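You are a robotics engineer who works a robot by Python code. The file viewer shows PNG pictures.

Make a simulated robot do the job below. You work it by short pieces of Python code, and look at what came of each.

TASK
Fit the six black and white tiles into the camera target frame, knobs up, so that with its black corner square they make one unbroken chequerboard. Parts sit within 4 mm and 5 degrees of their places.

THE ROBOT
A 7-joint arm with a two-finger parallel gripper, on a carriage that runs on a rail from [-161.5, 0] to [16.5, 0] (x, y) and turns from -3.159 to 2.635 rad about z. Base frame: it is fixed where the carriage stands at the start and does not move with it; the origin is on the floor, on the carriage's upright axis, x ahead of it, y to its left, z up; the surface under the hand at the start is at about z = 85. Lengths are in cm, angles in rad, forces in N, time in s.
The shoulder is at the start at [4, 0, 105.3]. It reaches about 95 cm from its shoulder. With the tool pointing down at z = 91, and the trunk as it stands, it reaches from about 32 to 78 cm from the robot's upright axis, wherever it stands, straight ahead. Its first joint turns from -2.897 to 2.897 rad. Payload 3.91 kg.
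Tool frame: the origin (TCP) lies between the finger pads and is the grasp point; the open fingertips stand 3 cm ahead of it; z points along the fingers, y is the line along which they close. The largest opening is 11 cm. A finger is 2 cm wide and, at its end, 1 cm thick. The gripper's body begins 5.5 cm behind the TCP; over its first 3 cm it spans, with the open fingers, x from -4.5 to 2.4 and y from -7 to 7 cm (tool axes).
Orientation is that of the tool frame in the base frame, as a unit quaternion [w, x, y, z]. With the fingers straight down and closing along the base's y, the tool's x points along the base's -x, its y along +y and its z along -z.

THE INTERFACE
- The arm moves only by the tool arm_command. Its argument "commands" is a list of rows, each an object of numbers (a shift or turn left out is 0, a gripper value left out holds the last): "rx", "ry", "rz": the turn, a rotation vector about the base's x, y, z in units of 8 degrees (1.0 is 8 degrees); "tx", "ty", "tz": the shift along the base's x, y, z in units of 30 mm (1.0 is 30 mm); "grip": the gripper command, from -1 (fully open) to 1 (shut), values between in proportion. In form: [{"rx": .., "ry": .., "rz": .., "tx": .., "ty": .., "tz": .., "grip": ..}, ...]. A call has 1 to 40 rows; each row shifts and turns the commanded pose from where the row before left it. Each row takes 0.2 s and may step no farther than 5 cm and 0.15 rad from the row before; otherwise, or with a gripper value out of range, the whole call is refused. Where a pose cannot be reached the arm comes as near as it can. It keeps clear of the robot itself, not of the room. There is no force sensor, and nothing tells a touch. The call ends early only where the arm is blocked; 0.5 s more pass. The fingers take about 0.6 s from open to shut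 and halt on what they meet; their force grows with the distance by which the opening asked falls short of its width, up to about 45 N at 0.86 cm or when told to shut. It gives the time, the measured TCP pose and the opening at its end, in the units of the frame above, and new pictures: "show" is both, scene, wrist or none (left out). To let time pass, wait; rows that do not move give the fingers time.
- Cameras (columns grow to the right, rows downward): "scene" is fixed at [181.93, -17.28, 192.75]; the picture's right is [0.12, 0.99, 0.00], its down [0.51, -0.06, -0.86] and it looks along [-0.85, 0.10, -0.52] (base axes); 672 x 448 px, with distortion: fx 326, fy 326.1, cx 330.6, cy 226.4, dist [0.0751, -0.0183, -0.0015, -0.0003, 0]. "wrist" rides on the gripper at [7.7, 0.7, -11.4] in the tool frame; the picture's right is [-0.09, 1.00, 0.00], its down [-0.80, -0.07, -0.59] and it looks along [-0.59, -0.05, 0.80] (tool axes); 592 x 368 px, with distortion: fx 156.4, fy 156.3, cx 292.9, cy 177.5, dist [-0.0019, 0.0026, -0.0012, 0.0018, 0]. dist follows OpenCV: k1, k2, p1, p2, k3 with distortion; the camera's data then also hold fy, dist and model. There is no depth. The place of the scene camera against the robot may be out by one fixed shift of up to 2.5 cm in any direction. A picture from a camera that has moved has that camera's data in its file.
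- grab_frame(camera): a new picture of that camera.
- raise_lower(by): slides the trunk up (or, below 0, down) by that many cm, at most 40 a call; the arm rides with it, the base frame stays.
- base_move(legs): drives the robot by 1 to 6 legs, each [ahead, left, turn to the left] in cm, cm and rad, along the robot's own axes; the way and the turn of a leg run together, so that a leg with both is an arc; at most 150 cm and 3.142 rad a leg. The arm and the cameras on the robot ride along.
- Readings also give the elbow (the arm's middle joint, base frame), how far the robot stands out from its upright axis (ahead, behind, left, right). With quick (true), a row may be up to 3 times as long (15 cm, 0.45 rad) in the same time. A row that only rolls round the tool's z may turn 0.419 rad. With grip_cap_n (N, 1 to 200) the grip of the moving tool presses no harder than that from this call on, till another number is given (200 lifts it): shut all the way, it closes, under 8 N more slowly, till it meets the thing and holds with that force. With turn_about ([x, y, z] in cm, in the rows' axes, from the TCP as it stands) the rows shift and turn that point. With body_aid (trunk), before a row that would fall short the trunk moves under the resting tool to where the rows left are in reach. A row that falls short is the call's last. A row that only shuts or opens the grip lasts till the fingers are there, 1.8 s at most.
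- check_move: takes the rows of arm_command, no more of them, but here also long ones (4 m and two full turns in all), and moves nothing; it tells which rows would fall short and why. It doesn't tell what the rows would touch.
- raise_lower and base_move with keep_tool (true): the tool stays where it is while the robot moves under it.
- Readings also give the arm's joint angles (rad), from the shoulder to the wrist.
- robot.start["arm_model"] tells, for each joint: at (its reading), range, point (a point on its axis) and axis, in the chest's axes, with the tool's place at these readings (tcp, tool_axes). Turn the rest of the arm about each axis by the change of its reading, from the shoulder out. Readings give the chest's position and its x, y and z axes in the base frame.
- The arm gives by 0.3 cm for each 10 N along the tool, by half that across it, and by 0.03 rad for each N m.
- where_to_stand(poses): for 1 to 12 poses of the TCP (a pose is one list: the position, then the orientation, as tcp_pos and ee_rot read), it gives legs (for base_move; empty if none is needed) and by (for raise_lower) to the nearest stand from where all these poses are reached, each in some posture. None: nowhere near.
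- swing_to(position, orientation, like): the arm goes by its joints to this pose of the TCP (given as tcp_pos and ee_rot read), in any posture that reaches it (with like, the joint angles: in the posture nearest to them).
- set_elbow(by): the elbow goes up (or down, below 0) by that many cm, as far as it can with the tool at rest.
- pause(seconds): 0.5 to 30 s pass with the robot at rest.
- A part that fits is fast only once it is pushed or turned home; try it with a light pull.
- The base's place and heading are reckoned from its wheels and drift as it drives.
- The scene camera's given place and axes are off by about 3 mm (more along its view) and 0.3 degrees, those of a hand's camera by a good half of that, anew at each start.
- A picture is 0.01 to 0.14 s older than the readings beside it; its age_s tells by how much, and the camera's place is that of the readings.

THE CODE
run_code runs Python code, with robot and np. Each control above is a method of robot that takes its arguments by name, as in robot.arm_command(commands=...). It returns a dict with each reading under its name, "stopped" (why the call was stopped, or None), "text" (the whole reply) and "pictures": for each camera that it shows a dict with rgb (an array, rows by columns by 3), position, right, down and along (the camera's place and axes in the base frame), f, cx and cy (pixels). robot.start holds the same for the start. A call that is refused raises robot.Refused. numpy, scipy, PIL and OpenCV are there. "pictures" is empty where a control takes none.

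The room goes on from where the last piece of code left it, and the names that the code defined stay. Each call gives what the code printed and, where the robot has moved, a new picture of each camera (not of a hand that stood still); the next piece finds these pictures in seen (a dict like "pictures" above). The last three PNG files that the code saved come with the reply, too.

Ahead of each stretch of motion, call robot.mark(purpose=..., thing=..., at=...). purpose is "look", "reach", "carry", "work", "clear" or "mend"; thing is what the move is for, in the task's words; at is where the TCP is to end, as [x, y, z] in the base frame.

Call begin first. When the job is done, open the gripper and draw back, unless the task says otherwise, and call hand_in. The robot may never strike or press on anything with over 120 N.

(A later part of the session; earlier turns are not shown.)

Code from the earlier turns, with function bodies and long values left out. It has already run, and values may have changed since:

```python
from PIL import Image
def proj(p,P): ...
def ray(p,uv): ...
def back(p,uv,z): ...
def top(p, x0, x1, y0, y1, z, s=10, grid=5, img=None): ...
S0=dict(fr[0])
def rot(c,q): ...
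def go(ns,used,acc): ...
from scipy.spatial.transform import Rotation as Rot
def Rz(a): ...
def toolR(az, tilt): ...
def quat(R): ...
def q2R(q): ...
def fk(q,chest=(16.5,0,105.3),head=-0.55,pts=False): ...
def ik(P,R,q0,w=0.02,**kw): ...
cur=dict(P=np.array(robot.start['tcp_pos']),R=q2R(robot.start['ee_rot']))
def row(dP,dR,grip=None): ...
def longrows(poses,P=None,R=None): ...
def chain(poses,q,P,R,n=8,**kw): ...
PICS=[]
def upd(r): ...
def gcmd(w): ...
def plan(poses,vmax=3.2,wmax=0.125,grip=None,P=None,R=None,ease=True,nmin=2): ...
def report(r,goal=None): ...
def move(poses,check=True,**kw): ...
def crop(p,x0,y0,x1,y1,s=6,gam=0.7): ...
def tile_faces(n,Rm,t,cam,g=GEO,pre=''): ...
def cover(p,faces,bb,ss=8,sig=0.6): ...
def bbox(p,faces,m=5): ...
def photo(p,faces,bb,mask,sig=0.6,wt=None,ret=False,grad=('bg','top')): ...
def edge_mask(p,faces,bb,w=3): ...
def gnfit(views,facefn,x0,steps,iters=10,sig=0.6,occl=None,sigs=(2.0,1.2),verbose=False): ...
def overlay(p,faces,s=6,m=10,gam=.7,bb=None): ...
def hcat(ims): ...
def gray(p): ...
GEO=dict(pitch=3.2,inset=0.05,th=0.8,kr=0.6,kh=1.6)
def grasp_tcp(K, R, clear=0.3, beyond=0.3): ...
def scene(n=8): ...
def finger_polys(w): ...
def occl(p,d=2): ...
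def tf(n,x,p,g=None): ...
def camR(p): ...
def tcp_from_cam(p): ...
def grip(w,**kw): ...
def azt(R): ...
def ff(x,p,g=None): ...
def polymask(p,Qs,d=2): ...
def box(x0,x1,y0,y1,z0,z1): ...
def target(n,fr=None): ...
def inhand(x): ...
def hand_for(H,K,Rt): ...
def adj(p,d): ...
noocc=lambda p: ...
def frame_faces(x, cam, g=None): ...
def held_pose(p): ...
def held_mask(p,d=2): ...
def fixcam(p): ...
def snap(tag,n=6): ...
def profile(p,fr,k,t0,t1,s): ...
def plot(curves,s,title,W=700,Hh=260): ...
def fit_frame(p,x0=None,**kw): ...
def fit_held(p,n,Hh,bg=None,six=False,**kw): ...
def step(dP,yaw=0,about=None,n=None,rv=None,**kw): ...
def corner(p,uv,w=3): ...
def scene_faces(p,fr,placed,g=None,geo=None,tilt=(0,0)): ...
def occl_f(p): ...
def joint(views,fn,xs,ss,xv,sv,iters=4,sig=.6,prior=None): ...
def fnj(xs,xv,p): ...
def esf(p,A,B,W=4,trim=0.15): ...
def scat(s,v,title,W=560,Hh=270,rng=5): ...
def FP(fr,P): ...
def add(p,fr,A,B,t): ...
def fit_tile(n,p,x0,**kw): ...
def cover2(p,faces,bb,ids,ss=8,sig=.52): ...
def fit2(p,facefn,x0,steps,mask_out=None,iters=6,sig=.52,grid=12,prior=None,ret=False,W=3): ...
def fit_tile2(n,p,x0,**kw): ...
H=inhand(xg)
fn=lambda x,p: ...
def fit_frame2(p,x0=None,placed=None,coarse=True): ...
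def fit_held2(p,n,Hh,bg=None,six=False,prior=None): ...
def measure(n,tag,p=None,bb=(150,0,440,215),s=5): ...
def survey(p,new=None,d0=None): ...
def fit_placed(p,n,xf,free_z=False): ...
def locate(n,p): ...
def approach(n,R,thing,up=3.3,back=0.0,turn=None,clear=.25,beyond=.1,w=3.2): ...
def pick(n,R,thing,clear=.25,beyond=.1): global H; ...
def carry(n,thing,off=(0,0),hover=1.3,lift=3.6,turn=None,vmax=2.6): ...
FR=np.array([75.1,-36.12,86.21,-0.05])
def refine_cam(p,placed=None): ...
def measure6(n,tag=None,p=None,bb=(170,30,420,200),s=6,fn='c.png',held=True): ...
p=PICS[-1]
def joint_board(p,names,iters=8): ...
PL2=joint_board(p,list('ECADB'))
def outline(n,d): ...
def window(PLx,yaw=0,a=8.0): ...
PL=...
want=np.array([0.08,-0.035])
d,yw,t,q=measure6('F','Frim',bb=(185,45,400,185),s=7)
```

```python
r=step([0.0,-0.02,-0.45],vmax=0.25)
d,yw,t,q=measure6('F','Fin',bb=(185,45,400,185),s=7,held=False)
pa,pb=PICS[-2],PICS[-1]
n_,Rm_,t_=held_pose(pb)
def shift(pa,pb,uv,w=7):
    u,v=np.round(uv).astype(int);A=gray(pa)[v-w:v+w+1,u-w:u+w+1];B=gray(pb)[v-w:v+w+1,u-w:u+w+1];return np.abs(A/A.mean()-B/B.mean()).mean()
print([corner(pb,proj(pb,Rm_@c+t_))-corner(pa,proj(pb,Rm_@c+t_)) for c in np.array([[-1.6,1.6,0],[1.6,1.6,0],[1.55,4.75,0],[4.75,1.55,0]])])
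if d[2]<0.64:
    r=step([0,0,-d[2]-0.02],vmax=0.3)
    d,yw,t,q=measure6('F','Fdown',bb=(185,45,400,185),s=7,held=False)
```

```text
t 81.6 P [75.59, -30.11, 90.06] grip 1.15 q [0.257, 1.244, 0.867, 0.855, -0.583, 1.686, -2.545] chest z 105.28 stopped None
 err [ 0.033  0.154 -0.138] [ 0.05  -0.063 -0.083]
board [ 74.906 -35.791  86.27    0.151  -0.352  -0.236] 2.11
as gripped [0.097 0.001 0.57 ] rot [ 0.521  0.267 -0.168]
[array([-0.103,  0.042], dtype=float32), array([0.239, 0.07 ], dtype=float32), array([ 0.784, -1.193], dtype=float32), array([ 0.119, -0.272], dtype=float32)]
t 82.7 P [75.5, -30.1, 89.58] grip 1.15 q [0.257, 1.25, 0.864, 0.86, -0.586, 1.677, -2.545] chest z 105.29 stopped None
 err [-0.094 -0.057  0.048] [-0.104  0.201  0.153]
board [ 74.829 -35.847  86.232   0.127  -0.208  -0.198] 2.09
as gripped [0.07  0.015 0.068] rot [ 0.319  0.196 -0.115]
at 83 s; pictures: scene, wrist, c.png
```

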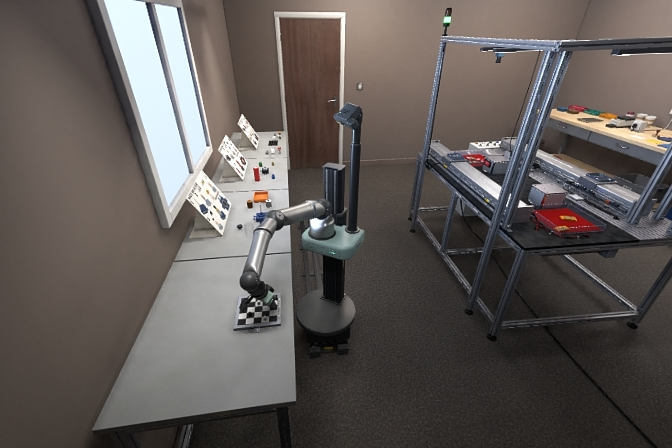

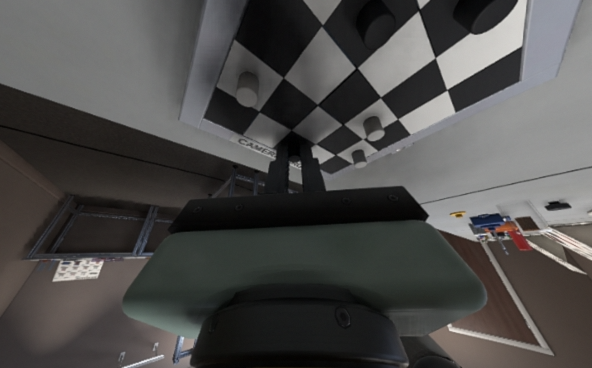

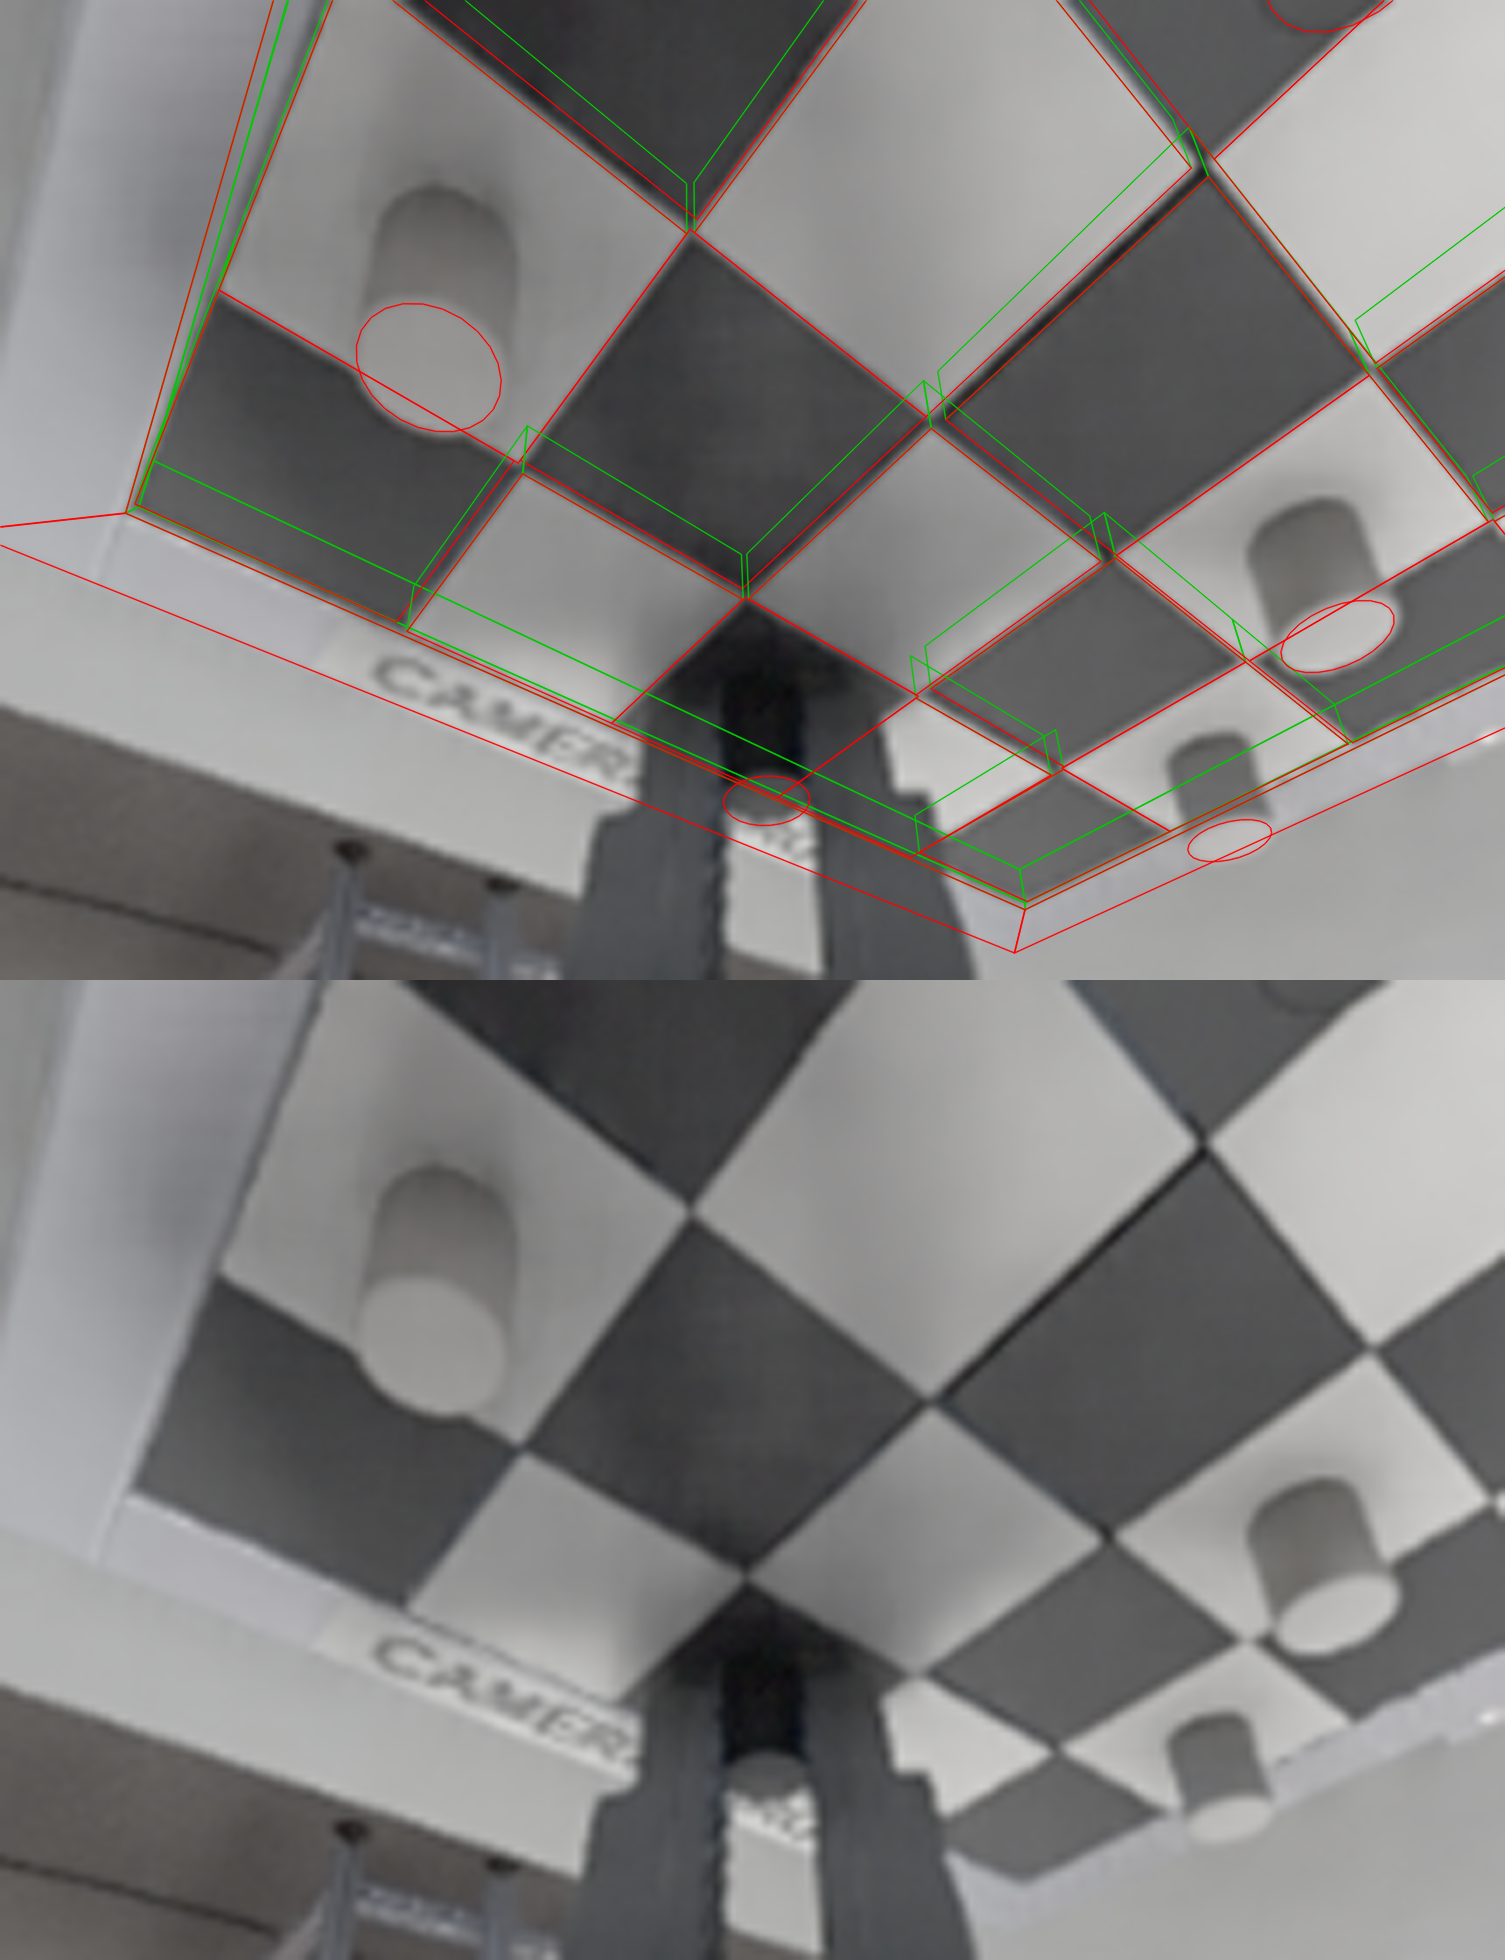

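```python
goal=np.array([72.5,-32.5,103.]);P0,R0_=cur['P'],cur['R']
robot.mark(purpose='clear',thing='T-shaped tile',at=list(goal))
r=grip(3.0)
rows=plan([(P0+[0,0,3.0],R0_),(goal,toolR(-46,4))],vmax=2.5)
for i,r_ in enumerate(rows): r_['grip']=gcmd(3.0 if i<3 else min(11,3+(i-2)*2))
print(robot.check_move(commands=rows)['text'])
r=robot.arm_command(commands=rows);upd(r);report(r)
p=snap('final',10);PL['F']=np.array([.07,0,0,-.1]);p['held']=None
q=refine_cam(p)
for n in PL: print(n,fit_placed(q,n,FR,True))
Image.fromarray(top(q,62,88,-48,-24,FR[2],40,grid=0)).save('a.png')
S3=scene(8);Image.fromarray(hcat([crop(S0,170,140,310,400,5,.8),crop(S3,170,140,310,400,5,.8)])).save('b.png')
```

```text
t 83.3 P [75.56, -30.06, 89.5] grip 3.04 q [0.255, 1.25, 0.862, 0.86, -0.59, 1.677, -2.548] chest z 105.29 stopped None
every row is in reach
t 85.2 P [72.57, -32.57, 102.86] grip 10.99 q [0.51, 0.791, 0.951, 1.382, -0.691, 1.246, -2.424] chest z 105.3 stopped None
board [ 75.019 -36.05   86.222   0.106  -0.407  -0.472] 2.97
E (array([-0.012, -0.041, -0.022, -0.126]), np.float64(2.668012306808126))
C (array([ 0.037, -0.033, -0.014, -0.114]), np.float64(2.7818357266064666))
A (array([ 0.034, -0.048, -0.024, -0.152]), np.float64(2.9550764641081892))
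D (array([ 0.089, -0.042,  0.01 , -0.195]), np.float64(3.291017578127731))
B (array([ 0.133, -0.159,  0.373,  0.062]), np.float64(2.6426193049961286))
F (array([ 0.056,  0.036,  0.017, -0.146]), np.float64(2.2506951183473785))
at 85 s; pictures: scene, wrist, a.png, b.png
```

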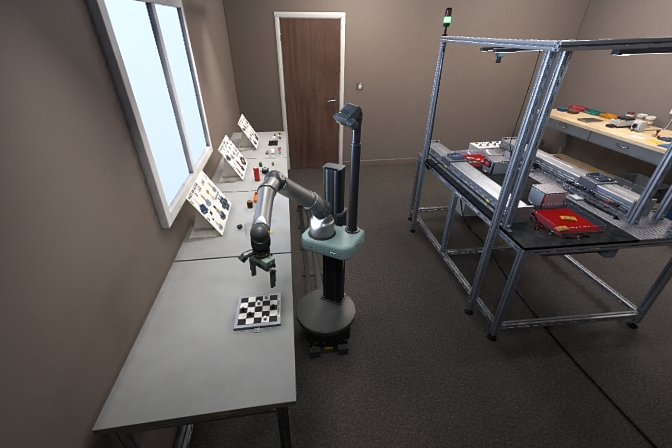

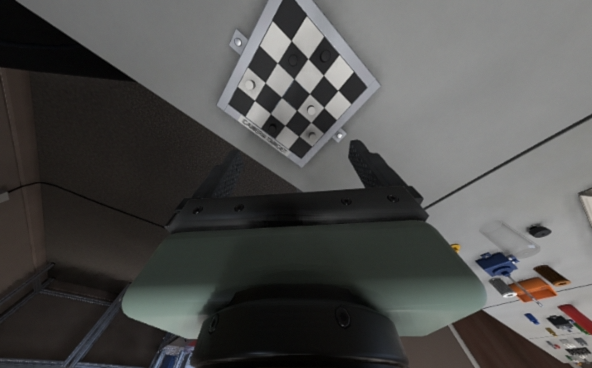

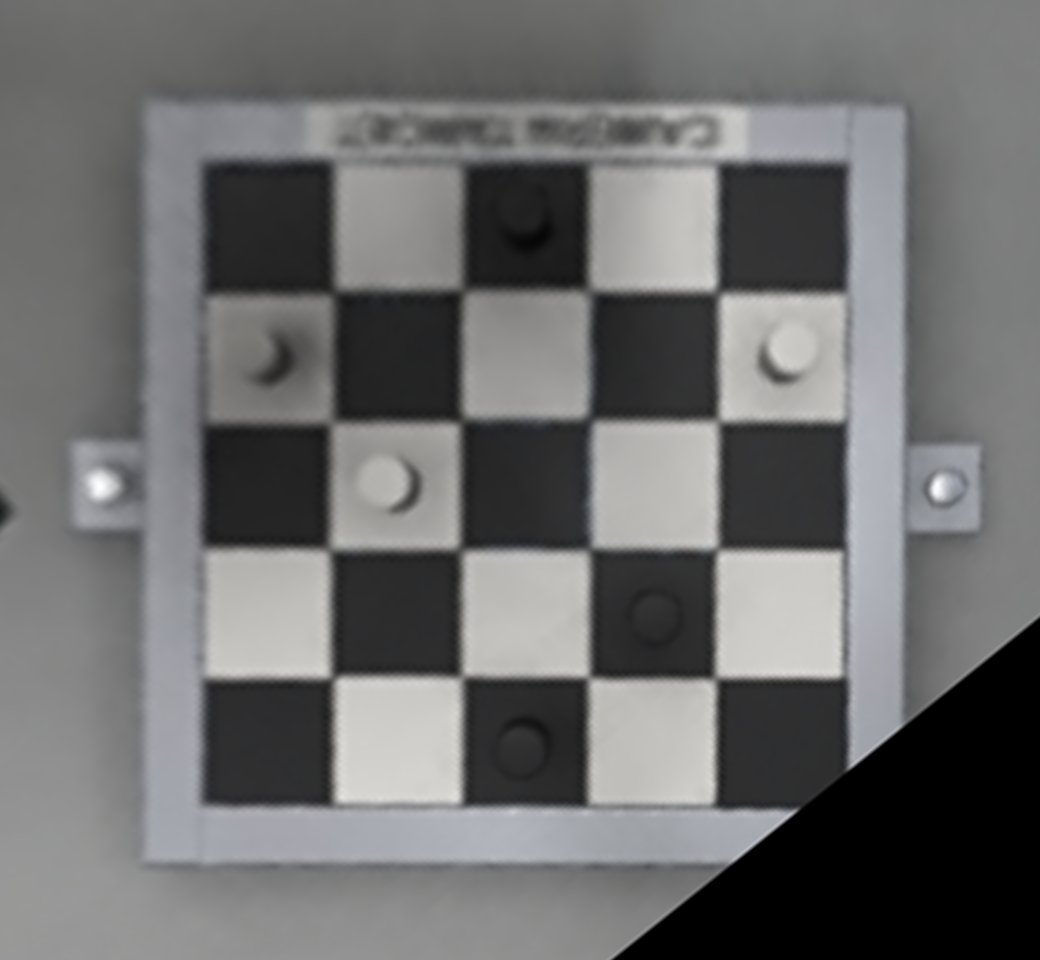

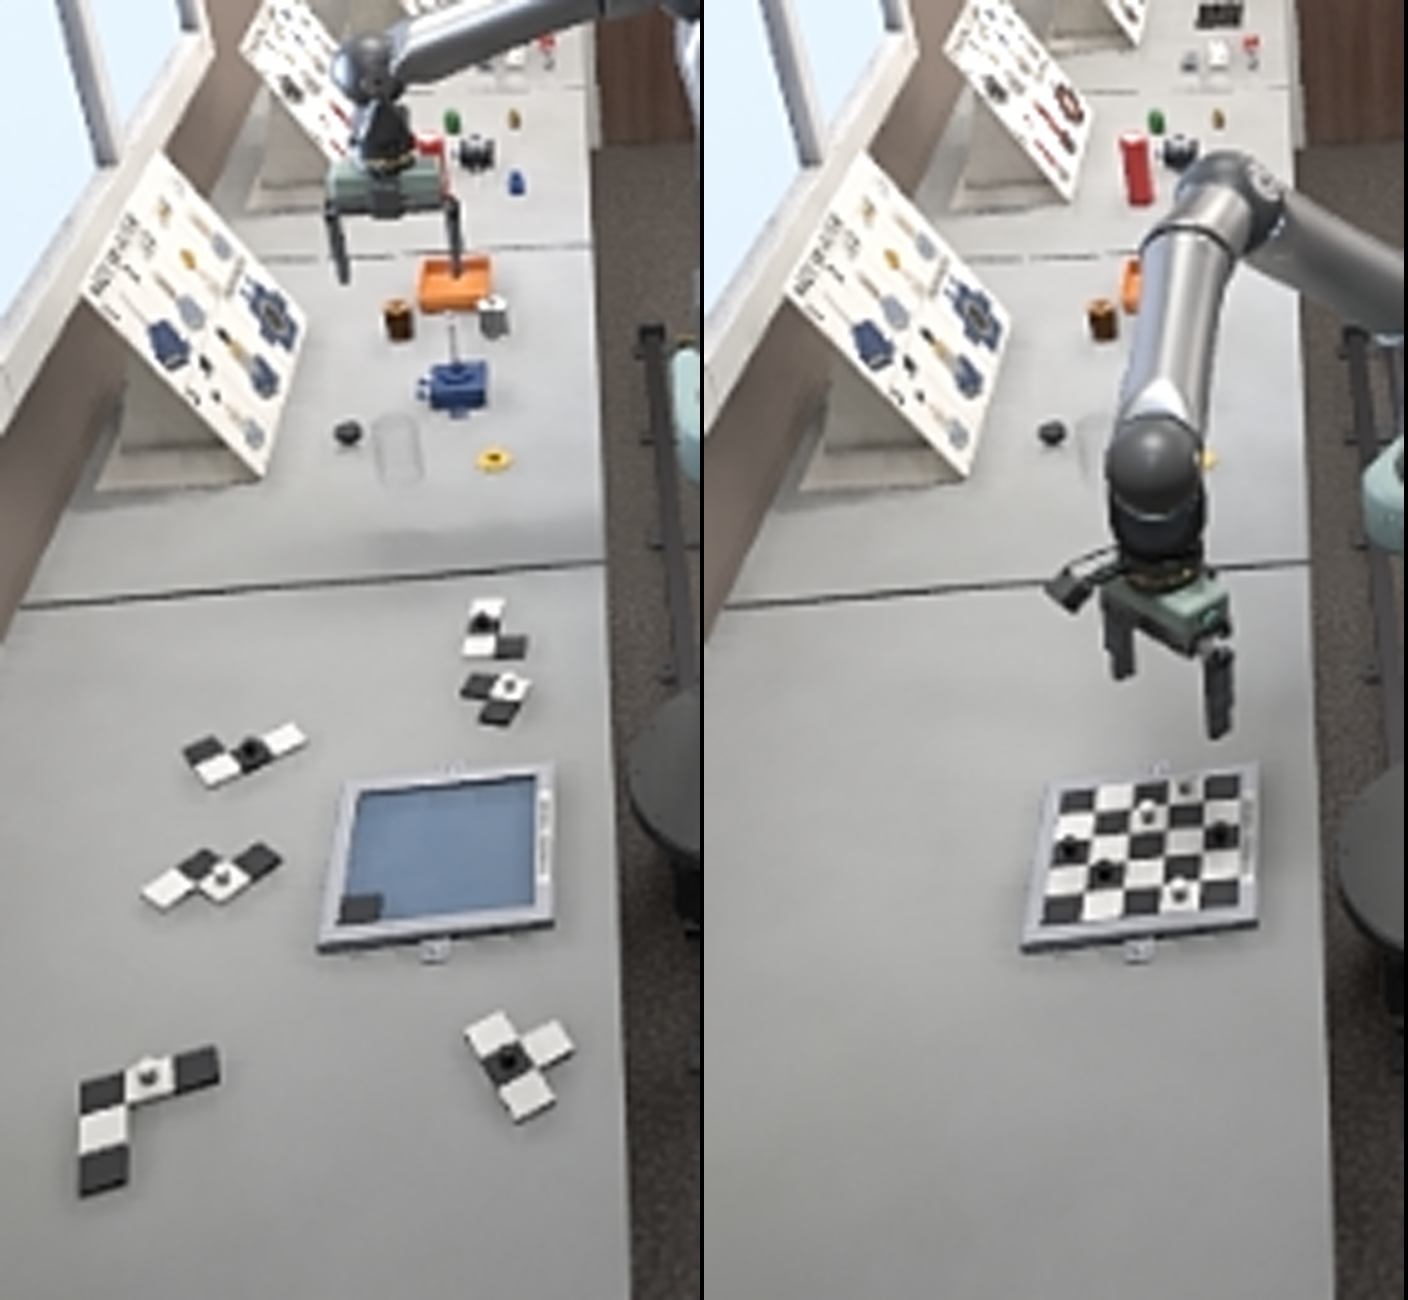

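```python
pf=[x for x in PICS if x['tag']=='Fdown'][-1];qf=refine_cam(pf,{k:v for k,v in PL.items() if k!='F'})
a=fit_placed(q,'B',FR)[0];b=fit_placed(qf,'B',FR)[0];K=target('B')[0]
ra=(K-q['position'])[:2]/(q['position'][2]-K[2]);rb=(K-qf['position'])[:2]/(qf['position'][2]-K[2])
print('from above',a,'slanted',b,'height by parallax',(b[:2]-a[:2])@(rb-ra)/((rb-ra)@(rb-ra)))
```

```text
board [ 74.829 -35.847  86.232   0.127  -0.208  -0.198] 2.09
from above [ 0.022 -0.083  0.     0.177] slanted [ 0.013 -0.092 -0.001  0.744] height by parallax 0.0038096601730522248
at 85 s; pictures: none, as the robot has not moved
```

Request:
hand_in()

```text
Handed in.
```

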